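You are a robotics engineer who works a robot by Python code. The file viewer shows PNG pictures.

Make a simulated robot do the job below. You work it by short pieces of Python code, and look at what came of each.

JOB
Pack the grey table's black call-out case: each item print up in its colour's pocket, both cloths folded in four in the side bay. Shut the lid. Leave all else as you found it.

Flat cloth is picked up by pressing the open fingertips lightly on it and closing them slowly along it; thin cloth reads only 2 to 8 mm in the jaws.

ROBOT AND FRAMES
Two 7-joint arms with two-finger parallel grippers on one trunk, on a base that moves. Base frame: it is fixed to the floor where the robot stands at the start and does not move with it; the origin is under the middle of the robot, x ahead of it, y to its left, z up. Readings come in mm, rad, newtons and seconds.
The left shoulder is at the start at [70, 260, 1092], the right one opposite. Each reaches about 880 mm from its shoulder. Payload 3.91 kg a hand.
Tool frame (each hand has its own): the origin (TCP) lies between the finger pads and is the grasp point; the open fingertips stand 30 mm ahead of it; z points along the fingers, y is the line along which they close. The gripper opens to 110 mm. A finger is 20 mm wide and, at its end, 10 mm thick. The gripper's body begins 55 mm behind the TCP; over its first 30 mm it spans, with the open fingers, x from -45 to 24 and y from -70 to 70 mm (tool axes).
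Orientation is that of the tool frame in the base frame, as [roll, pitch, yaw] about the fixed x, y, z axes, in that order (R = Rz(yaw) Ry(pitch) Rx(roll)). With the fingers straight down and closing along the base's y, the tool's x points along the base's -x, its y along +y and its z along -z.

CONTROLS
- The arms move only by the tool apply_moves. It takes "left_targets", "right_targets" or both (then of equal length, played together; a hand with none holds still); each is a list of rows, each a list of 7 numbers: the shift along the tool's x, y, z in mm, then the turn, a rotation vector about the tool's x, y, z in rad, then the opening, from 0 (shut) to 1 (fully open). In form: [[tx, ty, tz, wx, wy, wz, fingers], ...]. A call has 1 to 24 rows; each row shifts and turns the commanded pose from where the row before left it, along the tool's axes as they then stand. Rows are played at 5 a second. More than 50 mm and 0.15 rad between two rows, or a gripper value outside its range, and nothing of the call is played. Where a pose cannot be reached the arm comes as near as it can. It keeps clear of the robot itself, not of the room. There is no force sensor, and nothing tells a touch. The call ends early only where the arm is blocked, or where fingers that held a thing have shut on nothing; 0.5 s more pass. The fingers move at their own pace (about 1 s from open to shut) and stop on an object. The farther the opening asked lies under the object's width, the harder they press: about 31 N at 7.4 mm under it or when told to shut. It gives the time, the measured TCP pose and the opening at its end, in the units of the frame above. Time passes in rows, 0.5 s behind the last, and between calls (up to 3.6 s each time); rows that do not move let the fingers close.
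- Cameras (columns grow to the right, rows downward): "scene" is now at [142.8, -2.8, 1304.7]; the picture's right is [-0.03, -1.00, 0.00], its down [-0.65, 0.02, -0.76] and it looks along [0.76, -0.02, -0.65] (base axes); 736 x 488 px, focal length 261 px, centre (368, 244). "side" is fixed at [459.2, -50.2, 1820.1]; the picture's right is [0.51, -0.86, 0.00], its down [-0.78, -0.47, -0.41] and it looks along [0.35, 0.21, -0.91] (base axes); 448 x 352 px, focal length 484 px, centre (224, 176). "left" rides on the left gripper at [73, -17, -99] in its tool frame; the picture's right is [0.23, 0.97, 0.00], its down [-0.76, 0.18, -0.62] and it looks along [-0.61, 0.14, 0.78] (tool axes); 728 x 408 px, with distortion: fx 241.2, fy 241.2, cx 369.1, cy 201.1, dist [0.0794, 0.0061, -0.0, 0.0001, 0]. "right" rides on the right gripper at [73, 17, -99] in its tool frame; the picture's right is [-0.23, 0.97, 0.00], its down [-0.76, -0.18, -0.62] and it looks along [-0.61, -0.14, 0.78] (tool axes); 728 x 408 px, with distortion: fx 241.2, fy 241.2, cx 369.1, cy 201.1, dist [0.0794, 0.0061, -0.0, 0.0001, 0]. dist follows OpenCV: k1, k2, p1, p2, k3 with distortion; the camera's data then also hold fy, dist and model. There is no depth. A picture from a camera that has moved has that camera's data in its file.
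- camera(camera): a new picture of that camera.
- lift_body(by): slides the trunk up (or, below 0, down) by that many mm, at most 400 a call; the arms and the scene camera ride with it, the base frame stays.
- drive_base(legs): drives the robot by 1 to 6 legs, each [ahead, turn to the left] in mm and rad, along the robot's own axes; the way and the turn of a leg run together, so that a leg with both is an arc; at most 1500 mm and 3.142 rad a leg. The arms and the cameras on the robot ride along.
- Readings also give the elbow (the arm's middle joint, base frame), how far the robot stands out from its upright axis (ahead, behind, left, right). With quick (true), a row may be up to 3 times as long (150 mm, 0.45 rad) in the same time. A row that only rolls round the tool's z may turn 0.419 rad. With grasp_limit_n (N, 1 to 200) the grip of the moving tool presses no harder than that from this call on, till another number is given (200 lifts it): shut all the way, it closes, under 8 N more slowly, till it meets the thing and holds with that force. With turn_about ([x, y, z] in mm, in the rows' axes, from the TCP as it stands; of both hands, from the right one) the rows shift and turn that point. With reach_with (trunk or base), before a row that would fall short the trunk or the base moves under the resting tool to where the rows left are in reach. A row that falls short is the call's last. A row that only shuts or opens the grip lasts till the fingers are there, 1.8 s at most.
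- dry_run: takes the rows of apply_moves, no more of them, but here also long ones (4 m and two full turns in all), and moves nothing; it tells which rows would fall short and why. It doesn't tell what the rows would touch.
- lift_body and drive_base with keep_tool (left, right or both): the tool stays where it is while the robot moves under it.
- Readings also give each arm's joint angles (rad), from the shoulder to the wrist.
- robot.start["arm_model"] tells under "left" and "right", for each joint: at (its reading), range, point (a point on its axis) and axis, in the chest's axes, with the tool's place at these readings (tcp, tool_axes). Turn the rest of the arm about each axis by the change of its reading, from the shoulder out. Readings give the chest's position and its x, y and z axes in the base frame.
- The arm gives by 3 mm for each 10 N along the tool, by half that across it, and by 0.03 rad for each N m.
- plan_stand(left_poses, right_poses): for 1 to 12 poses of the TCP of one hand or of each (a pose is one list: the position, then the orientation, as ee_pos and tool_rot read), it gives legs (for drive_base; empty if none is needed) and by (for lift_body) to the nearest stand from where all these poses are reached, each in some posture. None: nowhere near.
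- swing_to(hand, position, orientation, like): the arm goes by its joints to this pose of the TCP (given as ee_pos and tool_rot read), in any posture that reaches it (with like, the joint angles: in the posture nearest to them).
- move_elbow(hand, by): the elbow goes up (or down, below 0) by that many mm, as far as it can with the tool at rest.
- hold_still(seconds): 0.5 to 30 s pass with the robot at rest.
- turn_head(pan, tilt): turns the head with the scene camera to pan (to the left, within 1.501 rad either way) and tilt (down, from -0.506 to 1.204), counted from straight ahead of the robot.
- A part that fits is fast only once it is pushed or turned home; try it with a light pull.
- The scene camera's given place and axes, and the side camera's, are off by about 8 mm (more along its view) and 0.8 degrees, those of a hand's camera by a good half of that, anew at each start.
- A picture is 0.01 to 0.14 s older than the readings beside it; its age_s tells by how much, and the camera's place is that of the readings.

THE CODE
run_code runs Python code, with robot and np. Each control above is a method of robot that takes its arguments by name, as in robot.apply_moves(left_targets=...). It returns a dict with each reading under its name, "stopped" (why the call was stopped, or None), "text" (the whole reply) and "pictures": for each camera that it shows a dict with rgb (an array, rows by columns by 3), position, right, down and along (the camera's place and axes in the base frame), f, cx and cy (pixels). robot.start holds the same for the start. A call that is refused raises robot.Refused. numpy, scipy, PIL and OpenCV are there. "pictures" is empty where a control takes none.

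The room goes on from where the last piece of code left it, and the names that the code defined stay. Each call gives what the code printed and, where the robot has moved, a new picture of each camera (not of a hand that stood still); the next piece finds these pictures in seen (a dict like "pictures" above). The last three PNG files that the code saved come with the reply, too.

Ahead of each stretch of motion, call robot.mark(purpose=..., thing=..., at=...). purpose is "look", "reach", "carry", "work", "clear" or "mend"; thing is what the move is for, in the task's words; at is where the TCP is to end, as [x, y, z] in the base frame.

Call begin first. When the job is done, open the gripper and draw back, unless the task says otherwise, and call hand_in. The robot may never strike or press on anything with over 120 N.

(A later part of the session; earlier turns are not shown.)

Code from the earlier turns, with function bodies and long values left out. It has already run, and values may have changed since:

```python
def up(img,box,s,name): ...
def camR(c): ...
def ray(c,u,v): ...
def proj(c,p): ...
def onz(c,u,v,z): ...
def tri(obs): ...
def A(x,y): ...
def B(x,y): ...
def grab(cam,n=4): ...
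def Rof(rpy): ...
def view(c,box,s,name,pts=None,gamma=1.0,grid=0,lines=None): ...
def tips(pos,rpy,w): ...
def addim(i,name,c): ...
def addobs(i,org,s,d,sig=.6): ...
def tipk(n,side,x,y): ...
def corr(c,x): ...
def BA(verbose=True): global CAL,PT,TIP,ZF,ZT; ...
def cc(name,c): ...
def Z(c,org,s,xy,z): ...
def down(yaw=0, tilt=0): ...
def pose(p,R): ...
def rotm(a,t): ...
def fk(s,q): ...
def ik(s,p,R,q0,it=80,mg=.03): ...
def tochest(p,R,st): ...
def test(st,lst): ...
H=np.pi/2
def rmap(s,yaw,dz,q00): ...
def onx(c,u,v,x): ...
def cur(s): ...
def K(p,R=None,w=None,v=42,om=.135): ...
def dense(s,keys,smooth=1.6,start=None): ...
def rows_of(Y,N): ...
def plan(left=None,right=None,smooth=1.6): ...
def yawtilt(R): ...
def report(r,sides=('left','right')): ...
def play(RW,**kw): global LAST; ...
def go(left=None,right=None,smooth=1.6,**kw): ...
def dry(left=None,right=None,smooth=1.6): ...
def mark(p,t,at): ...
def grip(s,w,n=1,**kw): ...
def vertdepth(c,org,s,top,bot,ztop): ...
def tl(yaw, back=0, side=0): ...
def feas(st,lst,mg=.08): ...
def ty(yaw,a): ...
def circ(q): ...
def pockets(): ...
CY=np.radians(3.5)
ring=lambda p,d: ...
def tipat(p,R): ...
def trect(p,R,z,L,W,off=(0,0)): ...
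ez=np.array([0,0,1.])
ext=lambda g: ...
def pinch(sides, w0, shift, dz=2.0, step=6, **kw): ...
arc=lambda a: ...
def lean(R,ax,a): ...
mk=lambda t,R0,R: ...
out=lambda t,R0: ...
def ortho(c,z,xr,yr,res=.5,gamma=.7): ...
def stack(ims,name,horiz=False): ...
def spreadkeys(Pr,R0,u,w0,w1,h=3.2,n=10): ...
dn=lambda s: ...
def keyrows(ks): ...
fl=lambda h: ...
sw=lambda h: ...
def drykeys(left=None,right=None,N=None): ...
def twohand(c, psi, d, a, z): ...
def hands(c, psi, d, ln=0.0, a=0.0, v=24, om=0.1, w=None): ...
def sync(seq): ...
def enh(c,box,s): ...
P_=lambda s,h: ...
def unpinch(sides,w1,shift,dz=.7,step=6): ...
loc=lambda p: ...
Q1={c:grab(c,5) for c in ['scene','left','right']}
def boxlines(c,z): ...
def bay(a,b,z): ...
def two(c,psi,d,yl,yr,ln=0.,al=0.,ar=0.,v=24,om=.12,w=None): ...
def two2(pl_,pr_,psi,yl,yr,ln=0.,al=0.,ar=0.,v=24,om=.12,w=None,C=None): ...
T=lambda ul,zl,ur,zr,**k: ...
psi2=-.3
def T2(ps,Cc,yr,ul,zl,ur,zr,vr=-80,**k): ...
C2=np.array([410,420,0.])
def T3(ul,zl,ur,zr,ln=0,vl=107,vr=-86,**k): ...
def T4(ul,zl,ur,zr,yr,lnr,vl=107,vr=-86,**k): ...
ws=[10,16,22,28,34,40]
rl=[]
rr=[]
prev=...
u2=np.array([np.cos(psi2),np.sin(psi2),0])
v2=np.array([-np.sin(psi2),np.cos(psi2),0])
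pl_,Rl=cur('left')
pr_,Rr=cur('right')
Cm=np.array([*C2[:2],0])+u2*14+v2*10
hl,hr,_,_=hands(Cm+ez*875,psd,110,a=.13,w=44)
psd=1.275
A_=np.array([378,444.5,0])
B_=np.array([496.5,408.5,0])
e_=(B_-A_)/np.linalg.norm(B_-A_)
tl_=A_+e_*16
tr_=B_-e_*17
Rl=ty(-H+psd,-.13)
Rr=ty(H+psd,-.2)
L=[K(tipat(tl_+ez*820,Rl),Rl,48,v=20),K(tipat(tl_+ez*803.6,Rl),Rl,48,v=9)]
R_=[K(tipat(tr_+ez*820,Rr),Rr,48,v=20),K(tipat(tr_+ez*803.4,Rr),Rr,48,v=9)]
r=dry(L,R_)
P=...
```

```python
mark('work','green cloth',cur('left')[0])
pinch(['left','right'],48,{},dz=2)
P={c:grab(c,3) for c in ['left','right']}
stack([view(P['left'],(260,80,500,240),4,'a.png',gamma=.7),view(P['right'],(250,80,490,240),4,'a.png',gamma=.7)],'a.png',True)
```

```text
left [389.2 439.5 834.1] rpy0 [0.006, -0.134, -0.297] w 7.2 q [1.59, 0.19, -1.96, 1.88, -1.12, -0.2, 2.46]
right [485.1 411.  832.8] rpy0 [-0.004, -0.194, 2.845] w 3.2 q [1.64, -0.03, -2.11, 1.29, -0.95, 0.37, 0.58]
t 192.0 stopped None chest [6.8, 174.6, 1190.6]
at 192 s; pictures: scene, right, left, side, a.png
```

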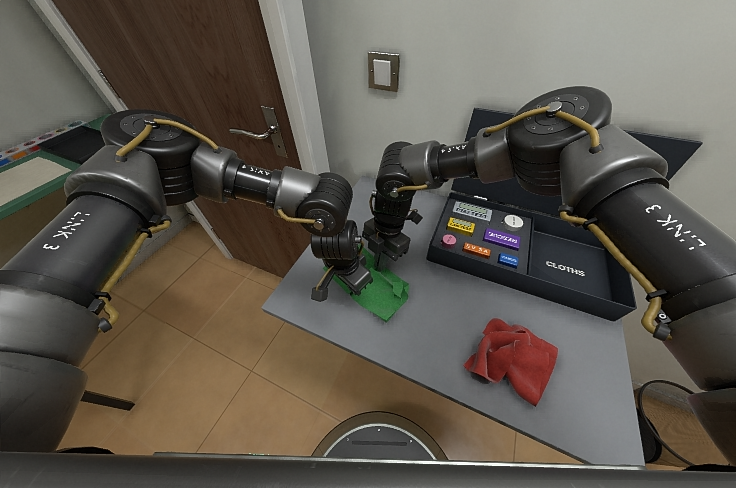

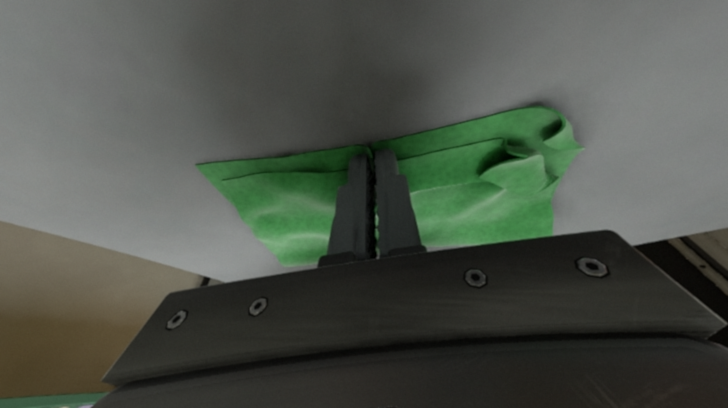

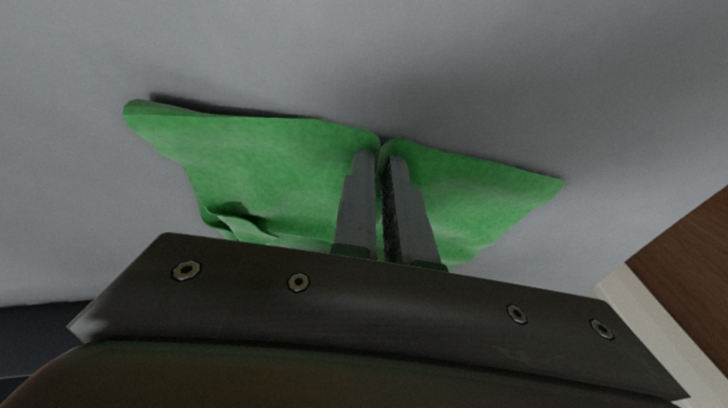

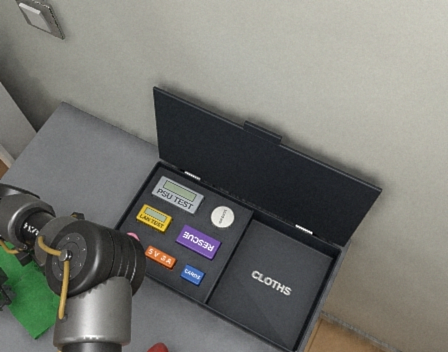

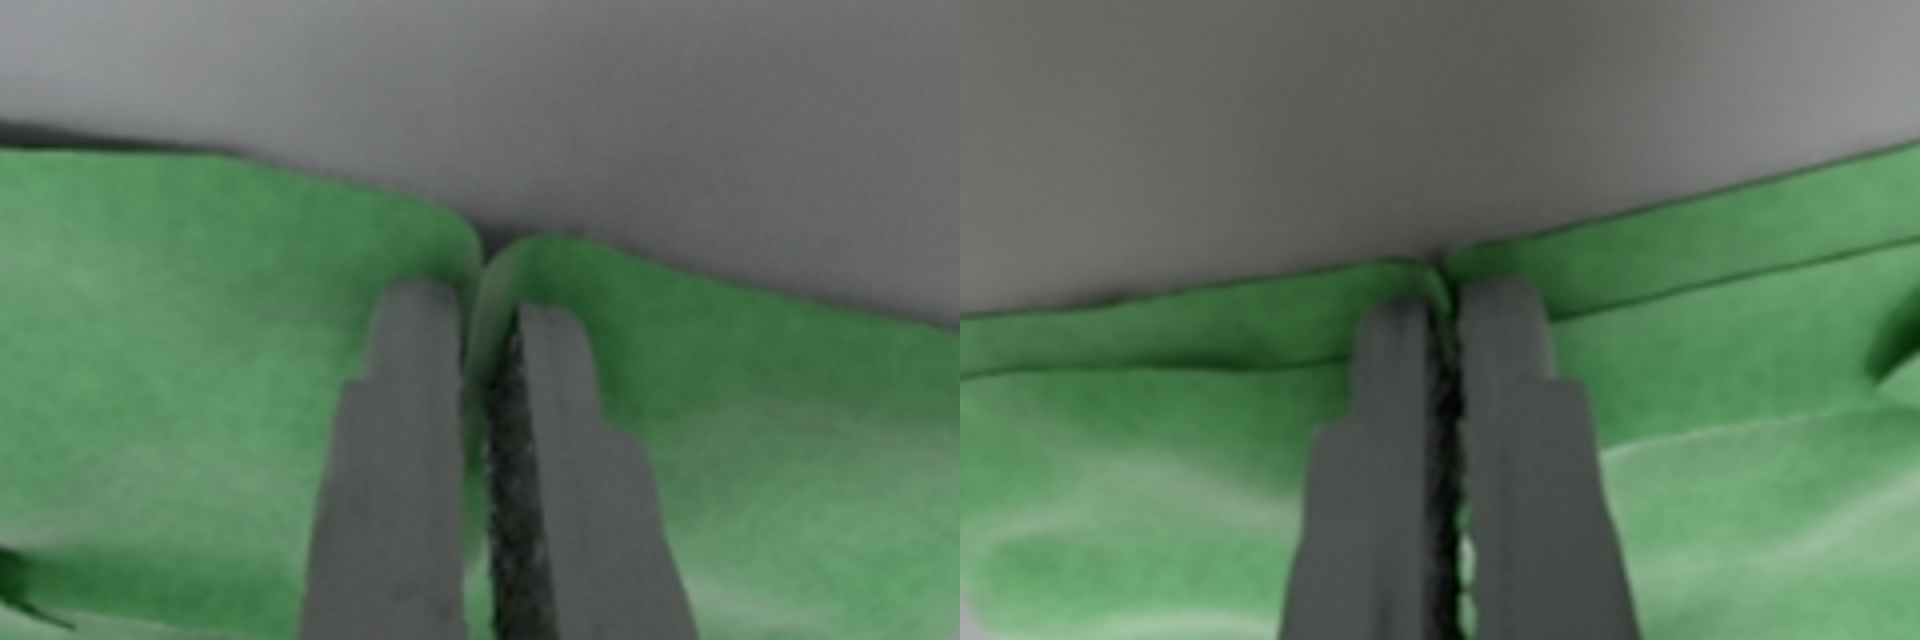

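```python
def pair(c,psi,d,al,ar,ln=0.,v=24,om=.1,w=None):
    a=hands(c,psi,d,ln=ln,a=al,v=v,om=om,w=w); b=hands(c,psi,d,ln=ln,a=ar,v=v,om=om,w=w)
    return a[0],b[1],v,om
pl_,Rl=cur('left'); pr_,Rr=cur('right'); tl_=pl_+Rl[:,2]*30; tr_=pr_+Rr[:,2]*30
Cg=(tl_+tr_)/2; dg=np.linalg.norm(tl_-tr_); print(Cg,dg)
seq=[pair(Cg+ez*40,psd,dg,.13,.18,v=14),pair(Cg+ez*135,psd,dg,.13,.15,v=22),pair([455,385,1005],.885,dg,.13,.13,v=26,om=.09)]
L,R_=sync(seq); r=dry(L,R_)
if 'every row' in r['text']:
    mark('carry','green cloth',L[-1]['p'])
    go(L,R_)
    P={c:grab(c,2) for c in ['scene','left','right']}
    a=view(P['scene'],(300,170,460,310),6,'a.png',gamma=.7,grid=20)
    stack([view(P['left'],(280,0,480,260),4,'b.png',gamma=.7,grid=20),view(P['right'],(280,0,480,260),4,'b.png',gamma=.7,grid=20)],'b.png',True)
```

```text
[436.3 425.6 803.9] 90.25935206342496
dry 14 every row is in reach
left [ 419.5  417.2 1031.9] rpy0 [-0.004, -0.122, -0.681] w 3.6 q [1.96, 0.17, -1.75, 1.85, -1.25, 0.28, 2.14]
right [ 494.   354.9 1032.9] rpy0 [0.002, -0.127, 2.456] w 3.2 q [1.98, 0.19, -1.87, 1.66, -1.2, 0.45, 1.08]
t 195.3 stopped None chest [7.6, 175.6, 1190.3]
at 196 s; pictures: scene, right, left, side, a.png, b.png
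```

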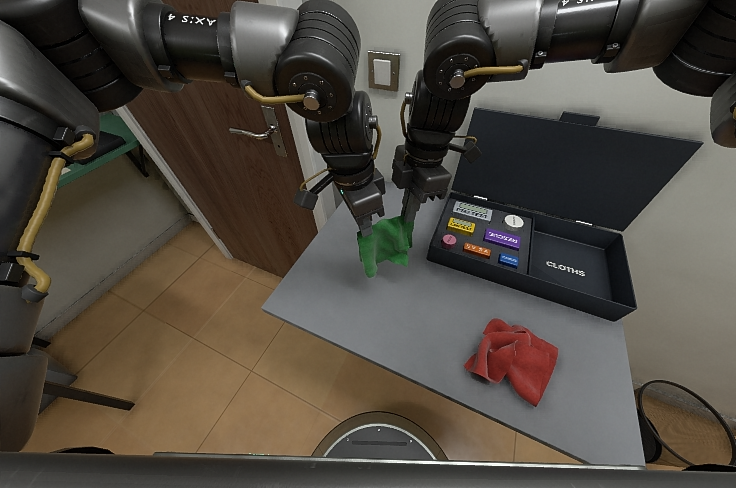

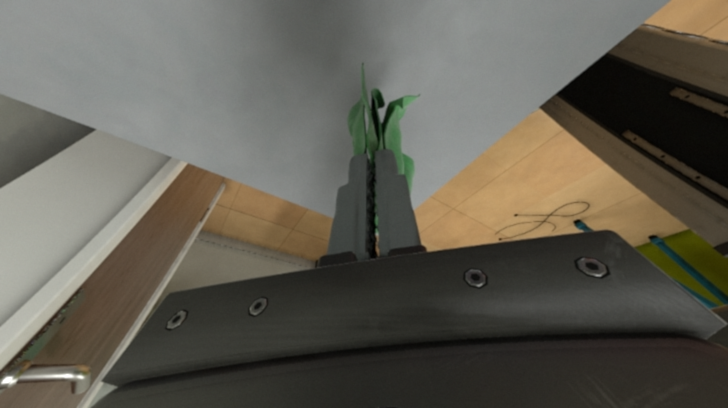

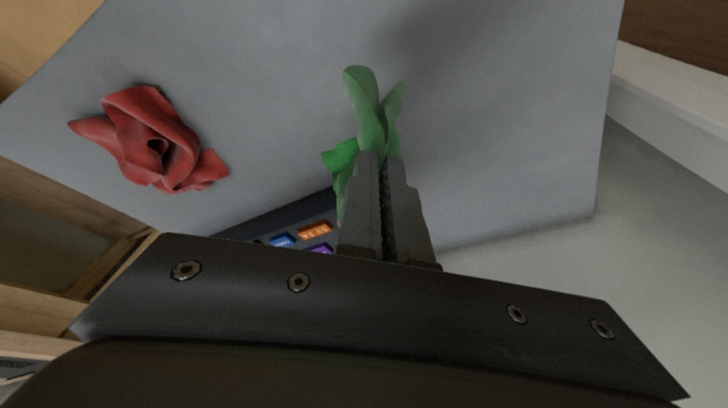

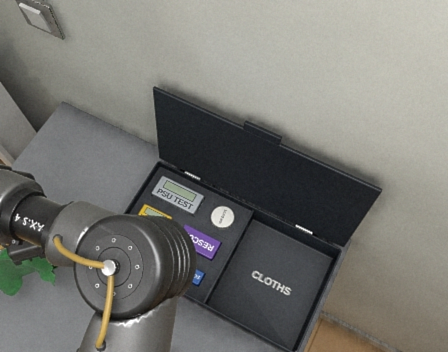

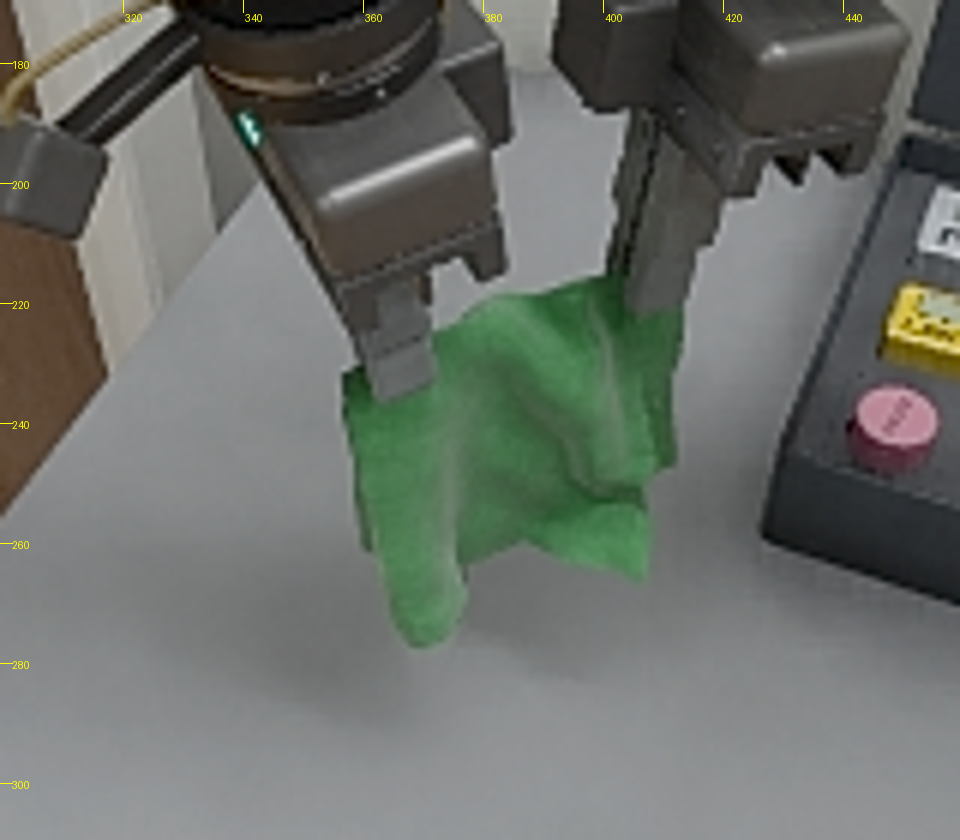

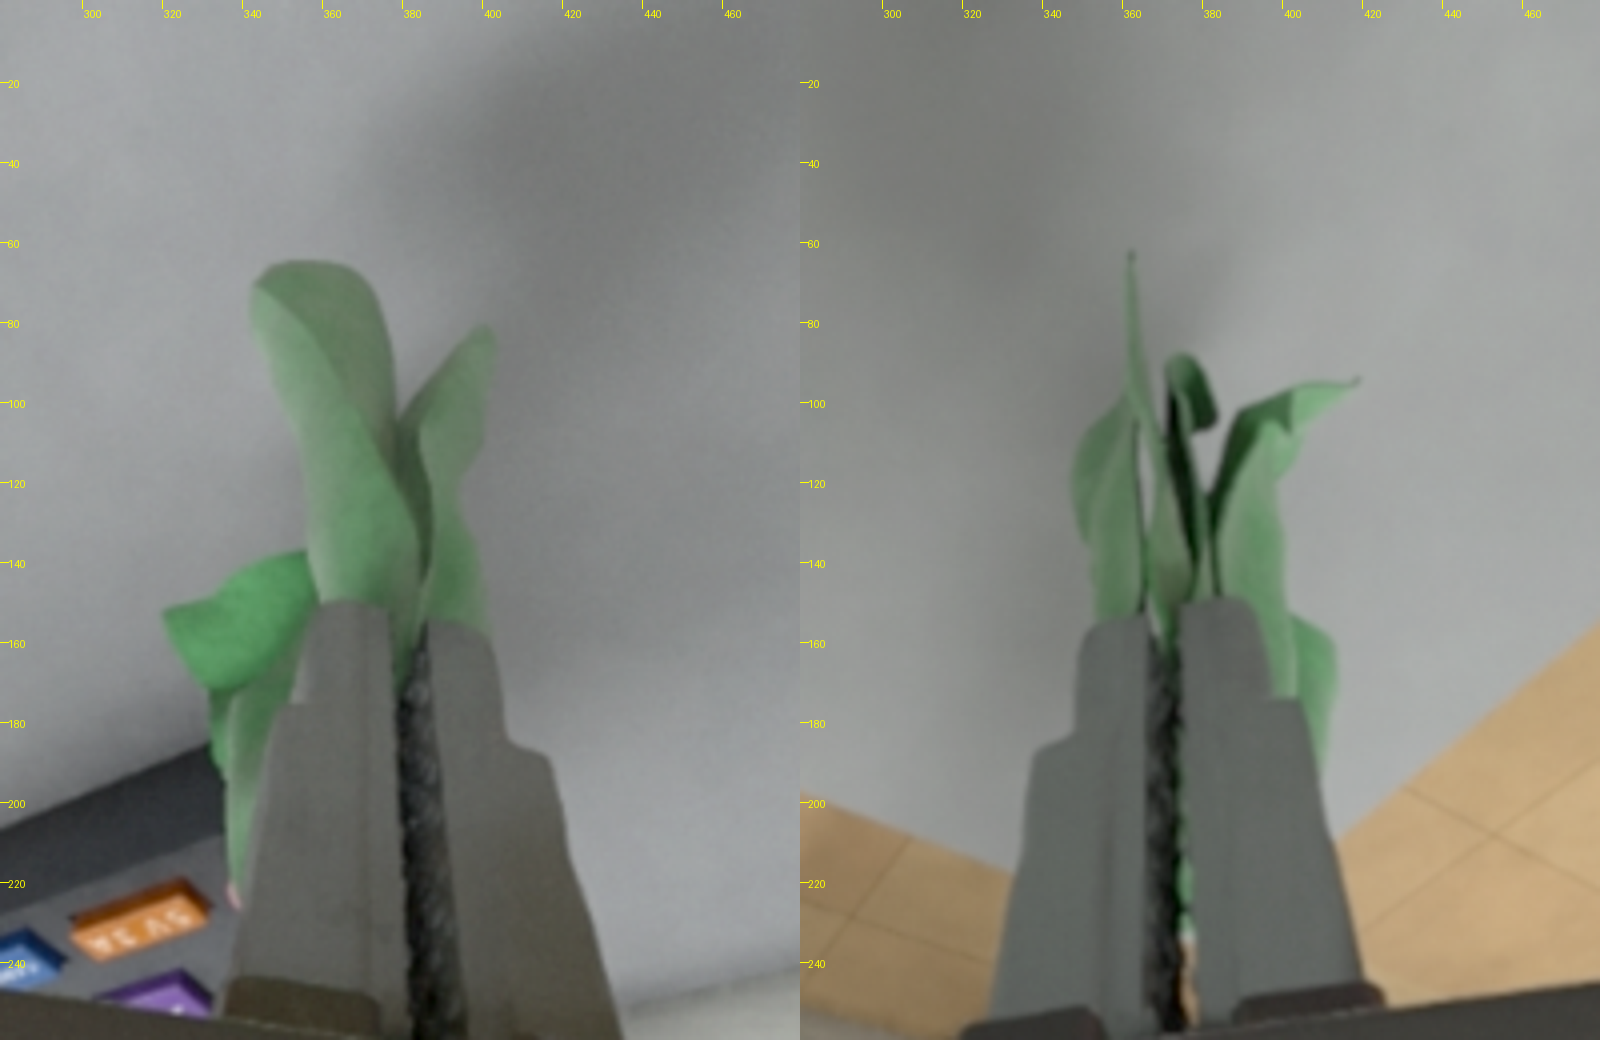

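```python
mark('carry','green cloth',[640,40,1032])
r=robot.drive_base(legs=[[185,-0.83]]); LAST=r; report(r)
def BP(a,b,z,ln,**k): return pair(bay(a,b,z),CY,dg,.13,.13,ln=ln,**k)
seq=[BP(-66,0,950,-.05,v=24),BP(-72,0,922,-.05,v=16),BP(10,0,835,.1,v=18),BP(24,0,824,.15,v=10)]
L,R_=sync(seq); r=dry(L,R_)
Q2={c:grab(c,4) for c in ['scene','left','right']}
```

```text
left [ 645.2   36.  1031.3] rpy0 [-0.002, -0.124, -1.531] w 3.6 q [1.96, 0.17, -1.74, 1.85, -1.25, 0.27, 2.13]
right [ 648.3  -61.8 1032.1] rpy0 [-0.0, -0.134, 1.613] w 3.2 q [1.98, 0.2, -1.86, 1.66, -1.2, 0.45, 1.08]
t 198.8 stopped None chest [191.4, 182.7, 1190.3]
dry 15 every row is in reach
at 200 s; pictures: scene, right, left, side
```

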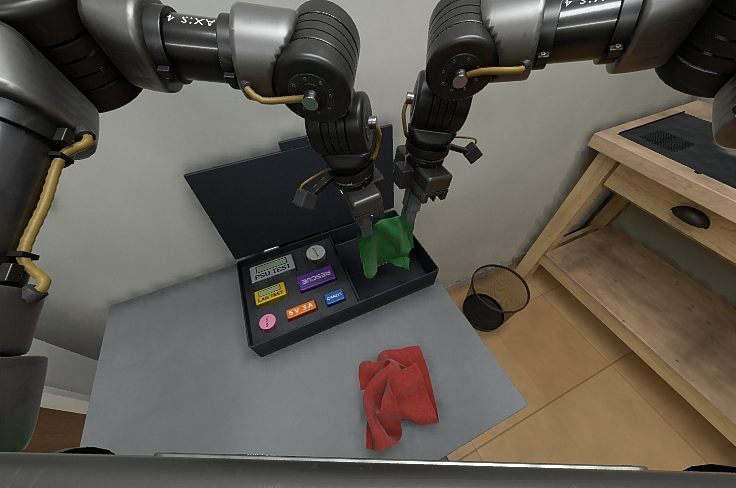

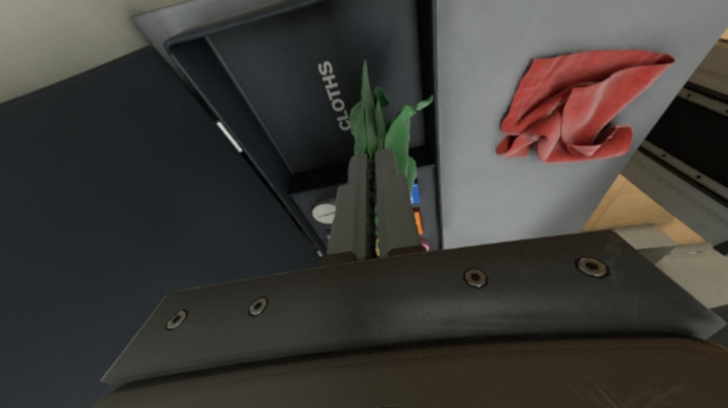

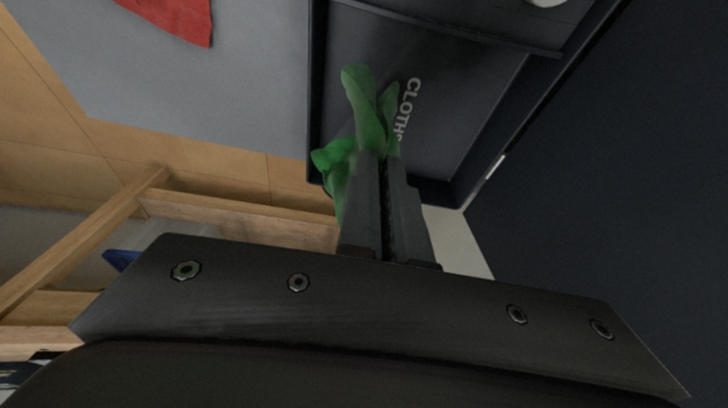

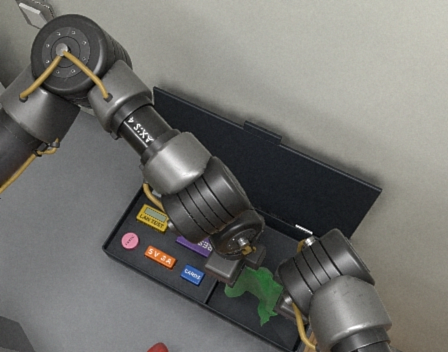

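```python
seq=[BP(-57,0,945,-.05,v=24),BP(-57,0,919,-.05,v=14),BP(-28,0,898,0,v=14),BP(24,0,838,.05,v=16),BP(37,0,825,.06,v=10)]
L,R_=sync(seq); r=dry(L,R_)
if 'every row' in r['text']:
    mark('carry','green cloth',L[-1]['p'])
    go(L,R_)
    P={c:grab(c,3) for c in ['scene','left','right','side']}
    stack([ortho(cc(c,P[c]),815,(570,820),(-130,100),res=.4) for c in ('scene','left','side')],'a.png',True)
```

```text
dry 16 every row is in reach
left [730.2  33.5 855.1] rpy0 [-0.056, -0.131, -1.5] w 3.6 q [1.64, 0.16, -2.0, 1.45, -1.03, 0.15, 1.77]
right [736.3 -64.  854.7] rpy0 [0.058, -0.127, 1.625] w 3.2 q [1.63, -0.09, -2.13, 0.97, -1.08, 0.49, 0.71]
t 203.4 stopped None chest [190.9, 183.3, 1192.1]
at 203 s; pictures: scene, right, left, side, a.png
```

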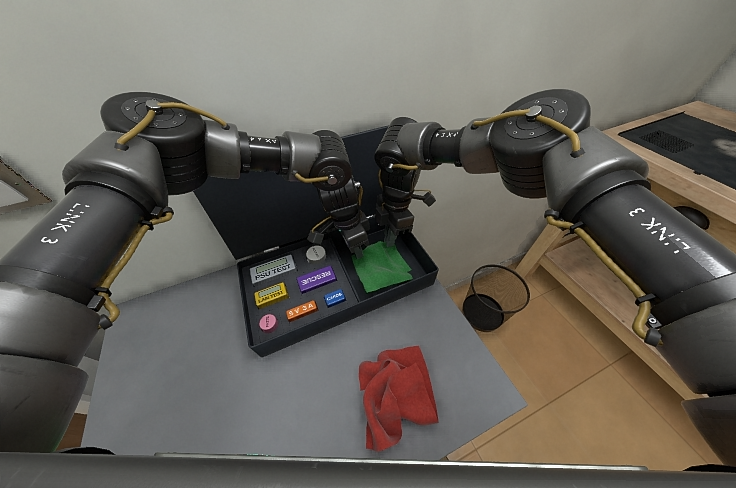

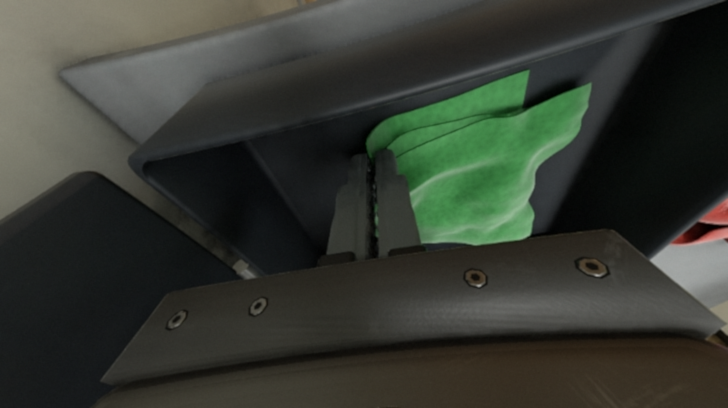

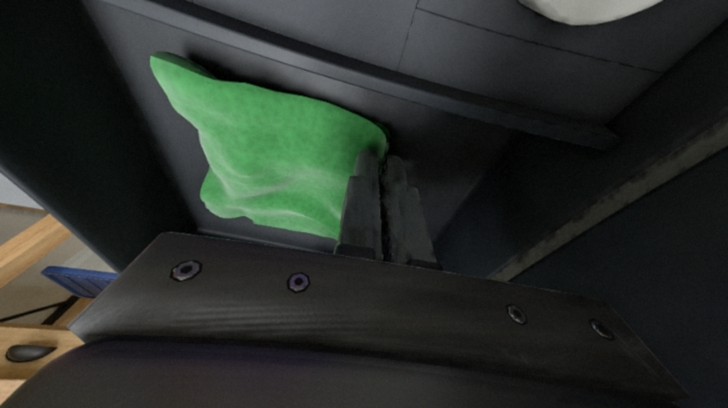

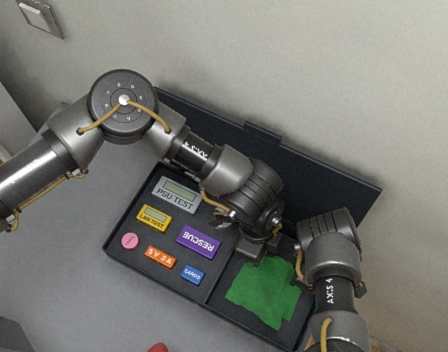

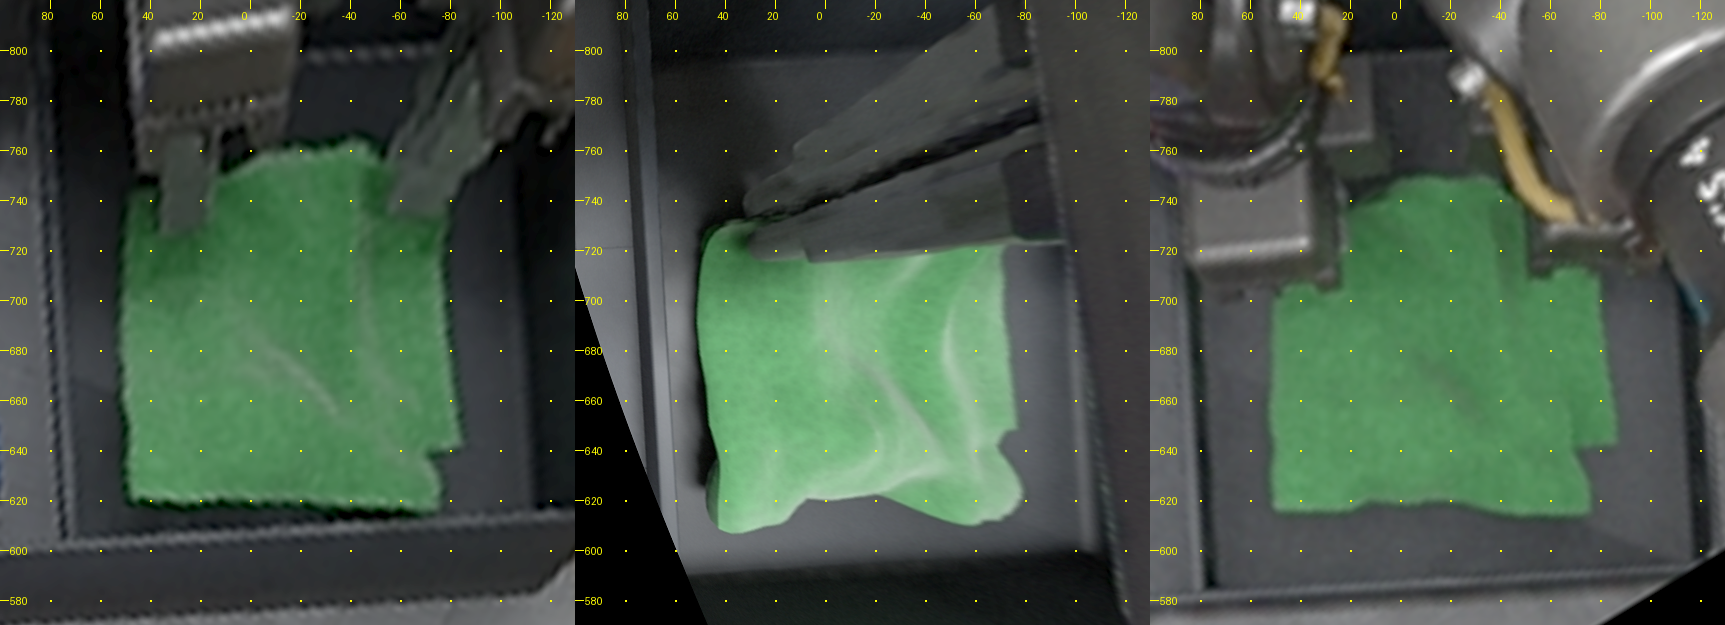

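```python
mark('clear','green cloth',cur('left')[0])
grip(['left','right'],40)
P={c:grab(c,3) for c in ['left','right']}
stack([view(P['left'],(130,30,500,260),3,'a.png',gamma=.7),view(P['right'],(280,50,610,260),3,'a.png',gamma=.7)],'a.png',True)
```

```text
left [730.8  33.7 854.7] rpy0 [-0.056, -0.131, -1.5] w 39.6 q [1.64, 0.16, -2.0, 1.45, -1.03, 0.15, 1.77]
right [736.6 -63.9 855.5] rpy0 [0.058, -0.127, 1.625] w 40.1 q [1.63, -0.09, -2.13, 0.97, -1.08, 0.49, 0.71]
t 204.2 stopped None chest [191.1, 183.5, 1192.1]
at 204 s; pictures: scene, right, left, side
```

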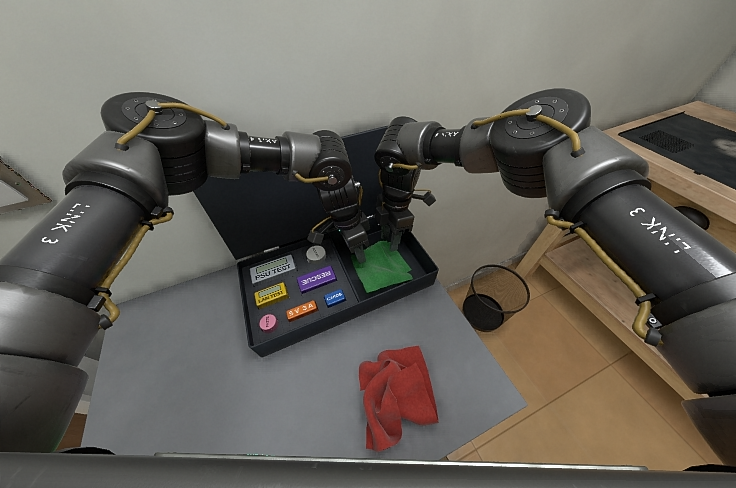

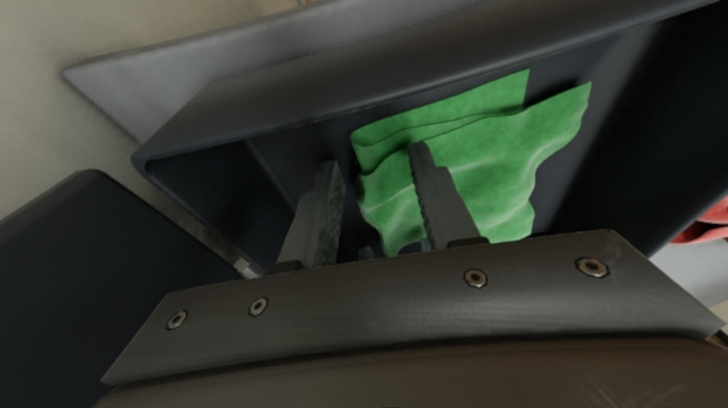

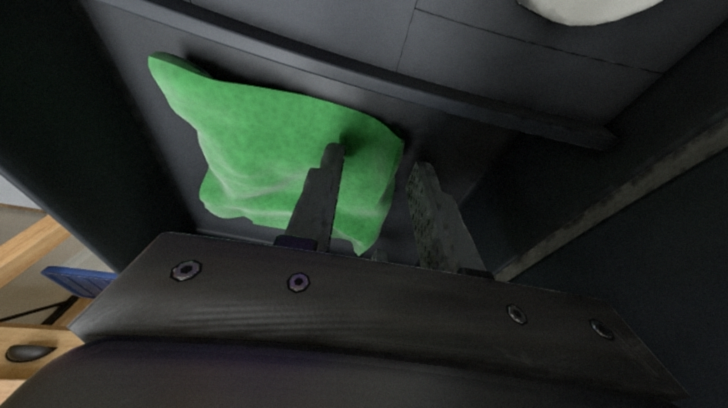

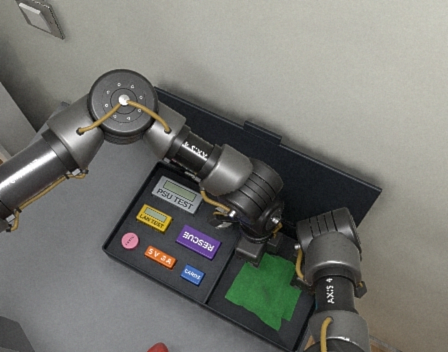

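```python
a=view(Q1['right'],(440,15,640,165),5,'a.png',gamma=.7,grid=20)
b=view(Q2['right'],(485,35,685,185),5,'a.png',gamma=.7,grid=20)
stack([a,b],'a.png',True)
Sx=grab('scene',10)
a=view(Sx,(345,335,455,460),7,'b.png',gamma=.7,grid=20)
b=view(Q1['scene'],(335,305,445,430),7,'b.png',gamma=.7,grid=20)
stack([a,b],'b.png',True)
stack([ortho(cc('right',Q1['right']),812,(290,500),(-40,180),res=.25),ortho(cc('scene',Sx),812,(290,500),(-40,180),res=.25)],'c.png',True)
```

```text
at 204 s; pictures: a.png, b.png, c.png
```

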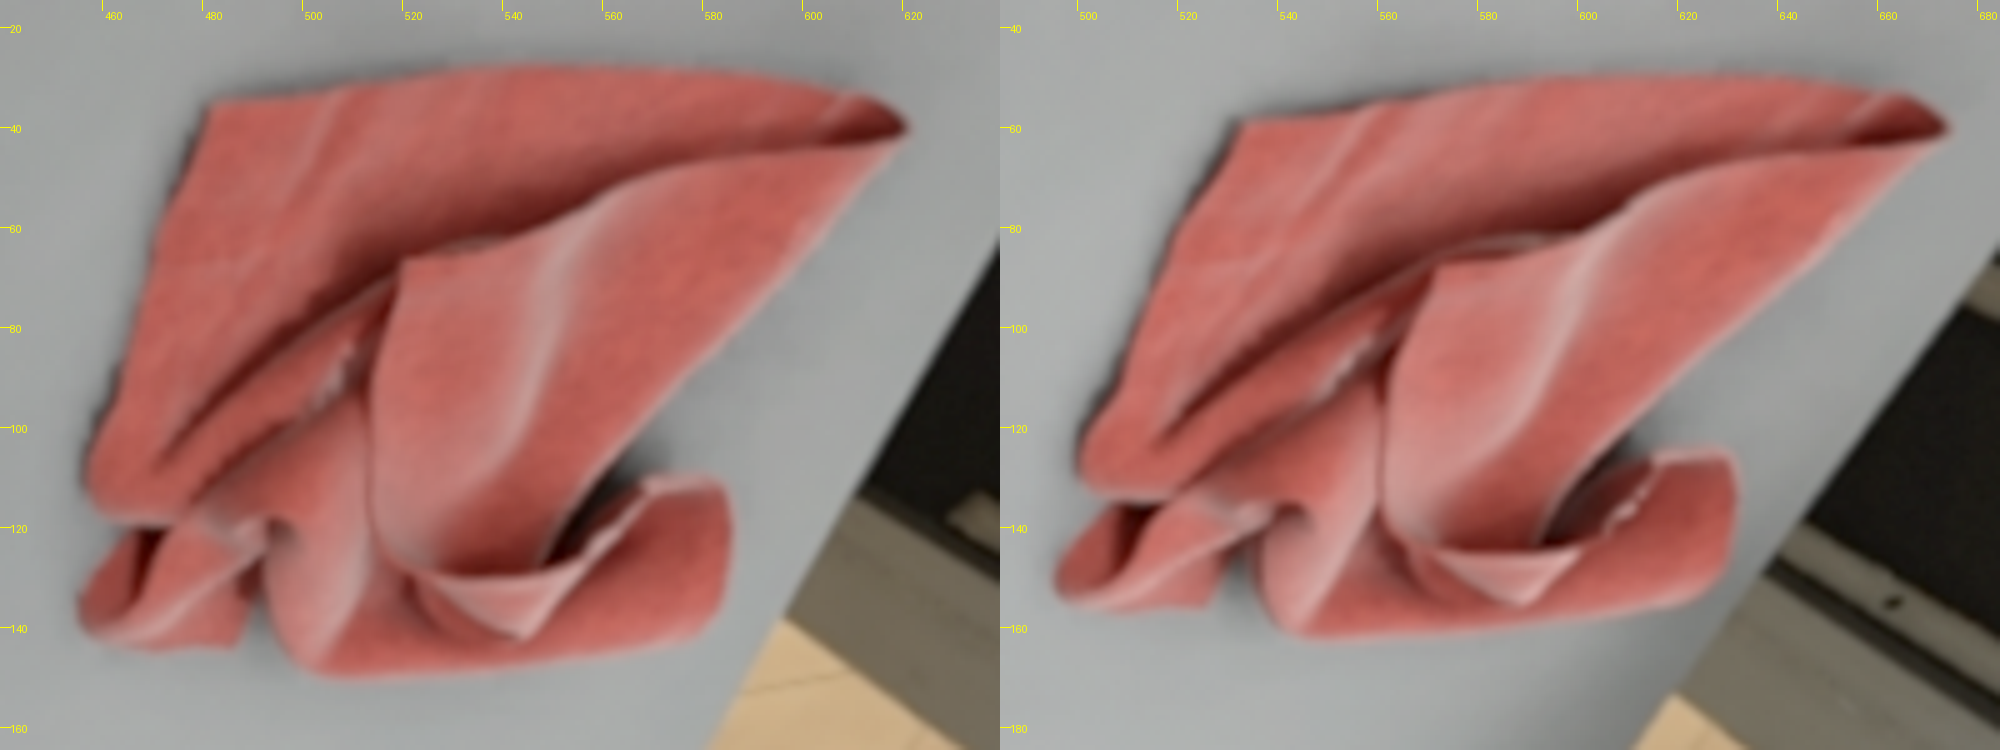

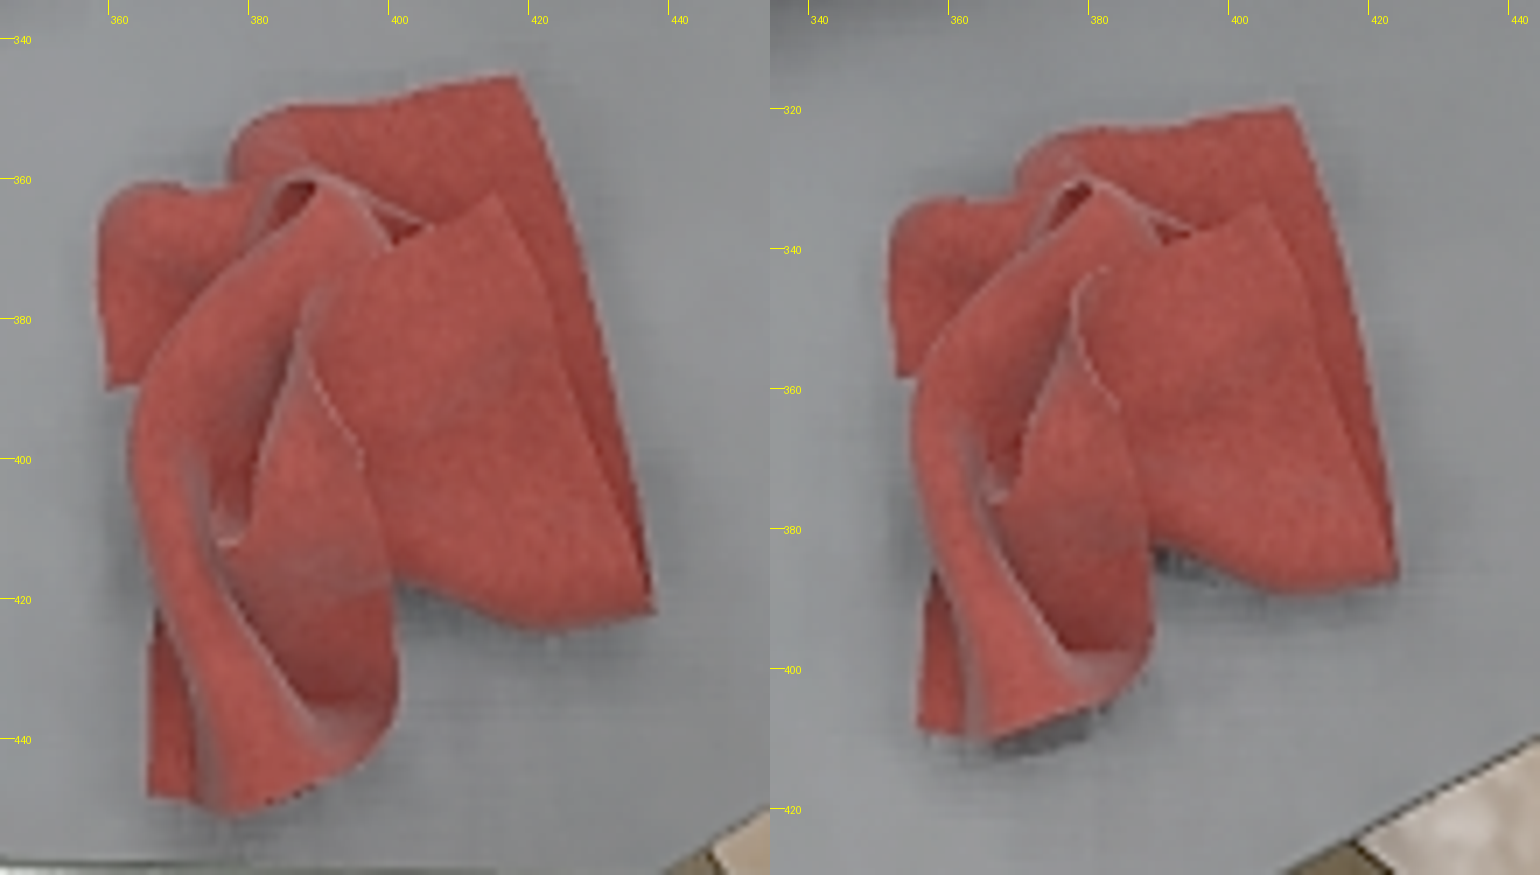

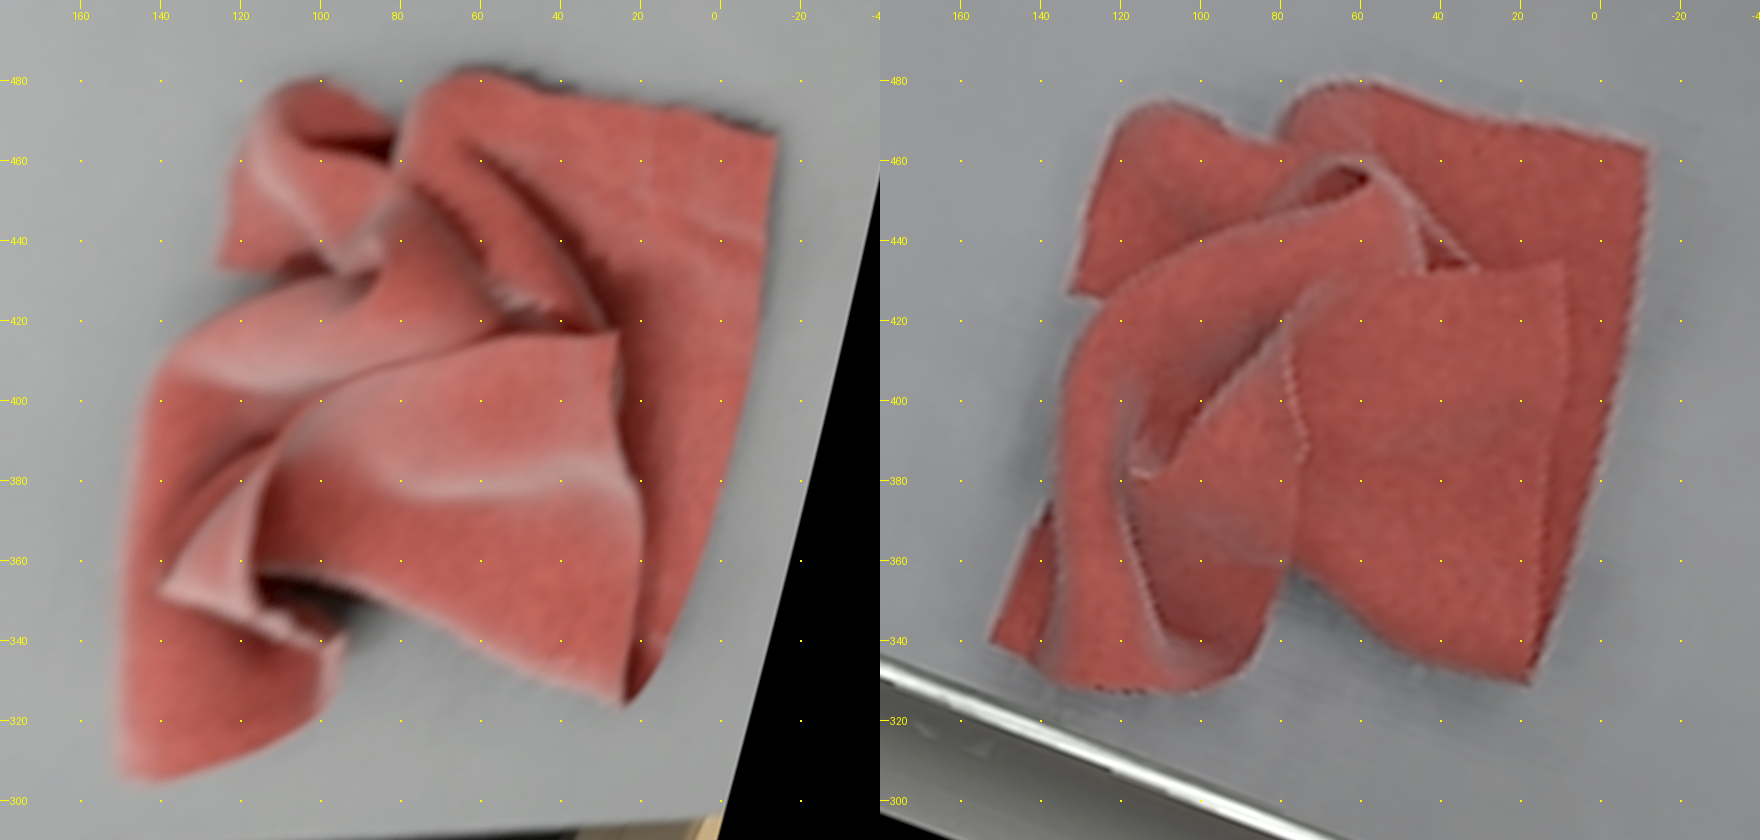

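```python
seq=[pair(bay(37,0,870),CY,dg,.13,.13,ln=.03,v=22),pair(bay(-15,10,935),CY-.1,130,.1,.1,ln=-.05,v=30)]
L,R_=sync(seq)
mark('clear','green cloth',L[-1]['p'])
go(L,R_)
G1={c:grab(c,3) for c in ['left','right']}
mark('reach','red cloth',[500,130,965])
r=robot.drive_base(legs=[[-185,-0.06]]); LAST=r; report(r)
Q3={c:grab(c,5) for c in ['scene','left','right','side']}
stack([ortho(cc('left',G1['left']),815,(570,820),(-130,100),res=.4),ortho(cc('right',G1['right']),815,(570,820),(-130,100),res=.4),ortho(cc('side',Q3['side']),815,(570,820),(-130,100),res=.4)],'a.png',True)
stack([ortho(cc(c,Q3[c]),812,(290,500),(-40,180),res=.25) for c in ('left','right')],'b.png',True)
```

```text
left [681.2  59.7 965.5] rpy0 [0.046, -0.101, -1.615] w 39.6 q [1.88, 0.21, -1.89, 1.83, -1.17, 0.14, 1.96]
right [675.7 -78.  965.2] rpy0 [-0.049, -0.101, 1.536] w 40.1 q [1.85, 0.18, -1.92, 1.58, -1.16, 0.28, 1.08]
t 206.1 stopped None chest [191.1, 183.4, 1190.8]
left [504.1 104.  964.8] rpy0 [0.044, -0.101, -1.674] w 39.6 q [1.87, 0.21, -1.89, 1.83, -1.17, 0.14, 1.96]
right [490.3 -32.3 964.1] rpy0 [-0.046, -0.101, 1.479] w 40.1 q [1.85, 0.18, -1.92, 1.58, -1.16, 0.28, 1.08]
t 208.3 stopped None chest [22.2, 256.4, 1190.7]
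at 208 s; pictures: scene, right, left, side, a.png, b.png
```

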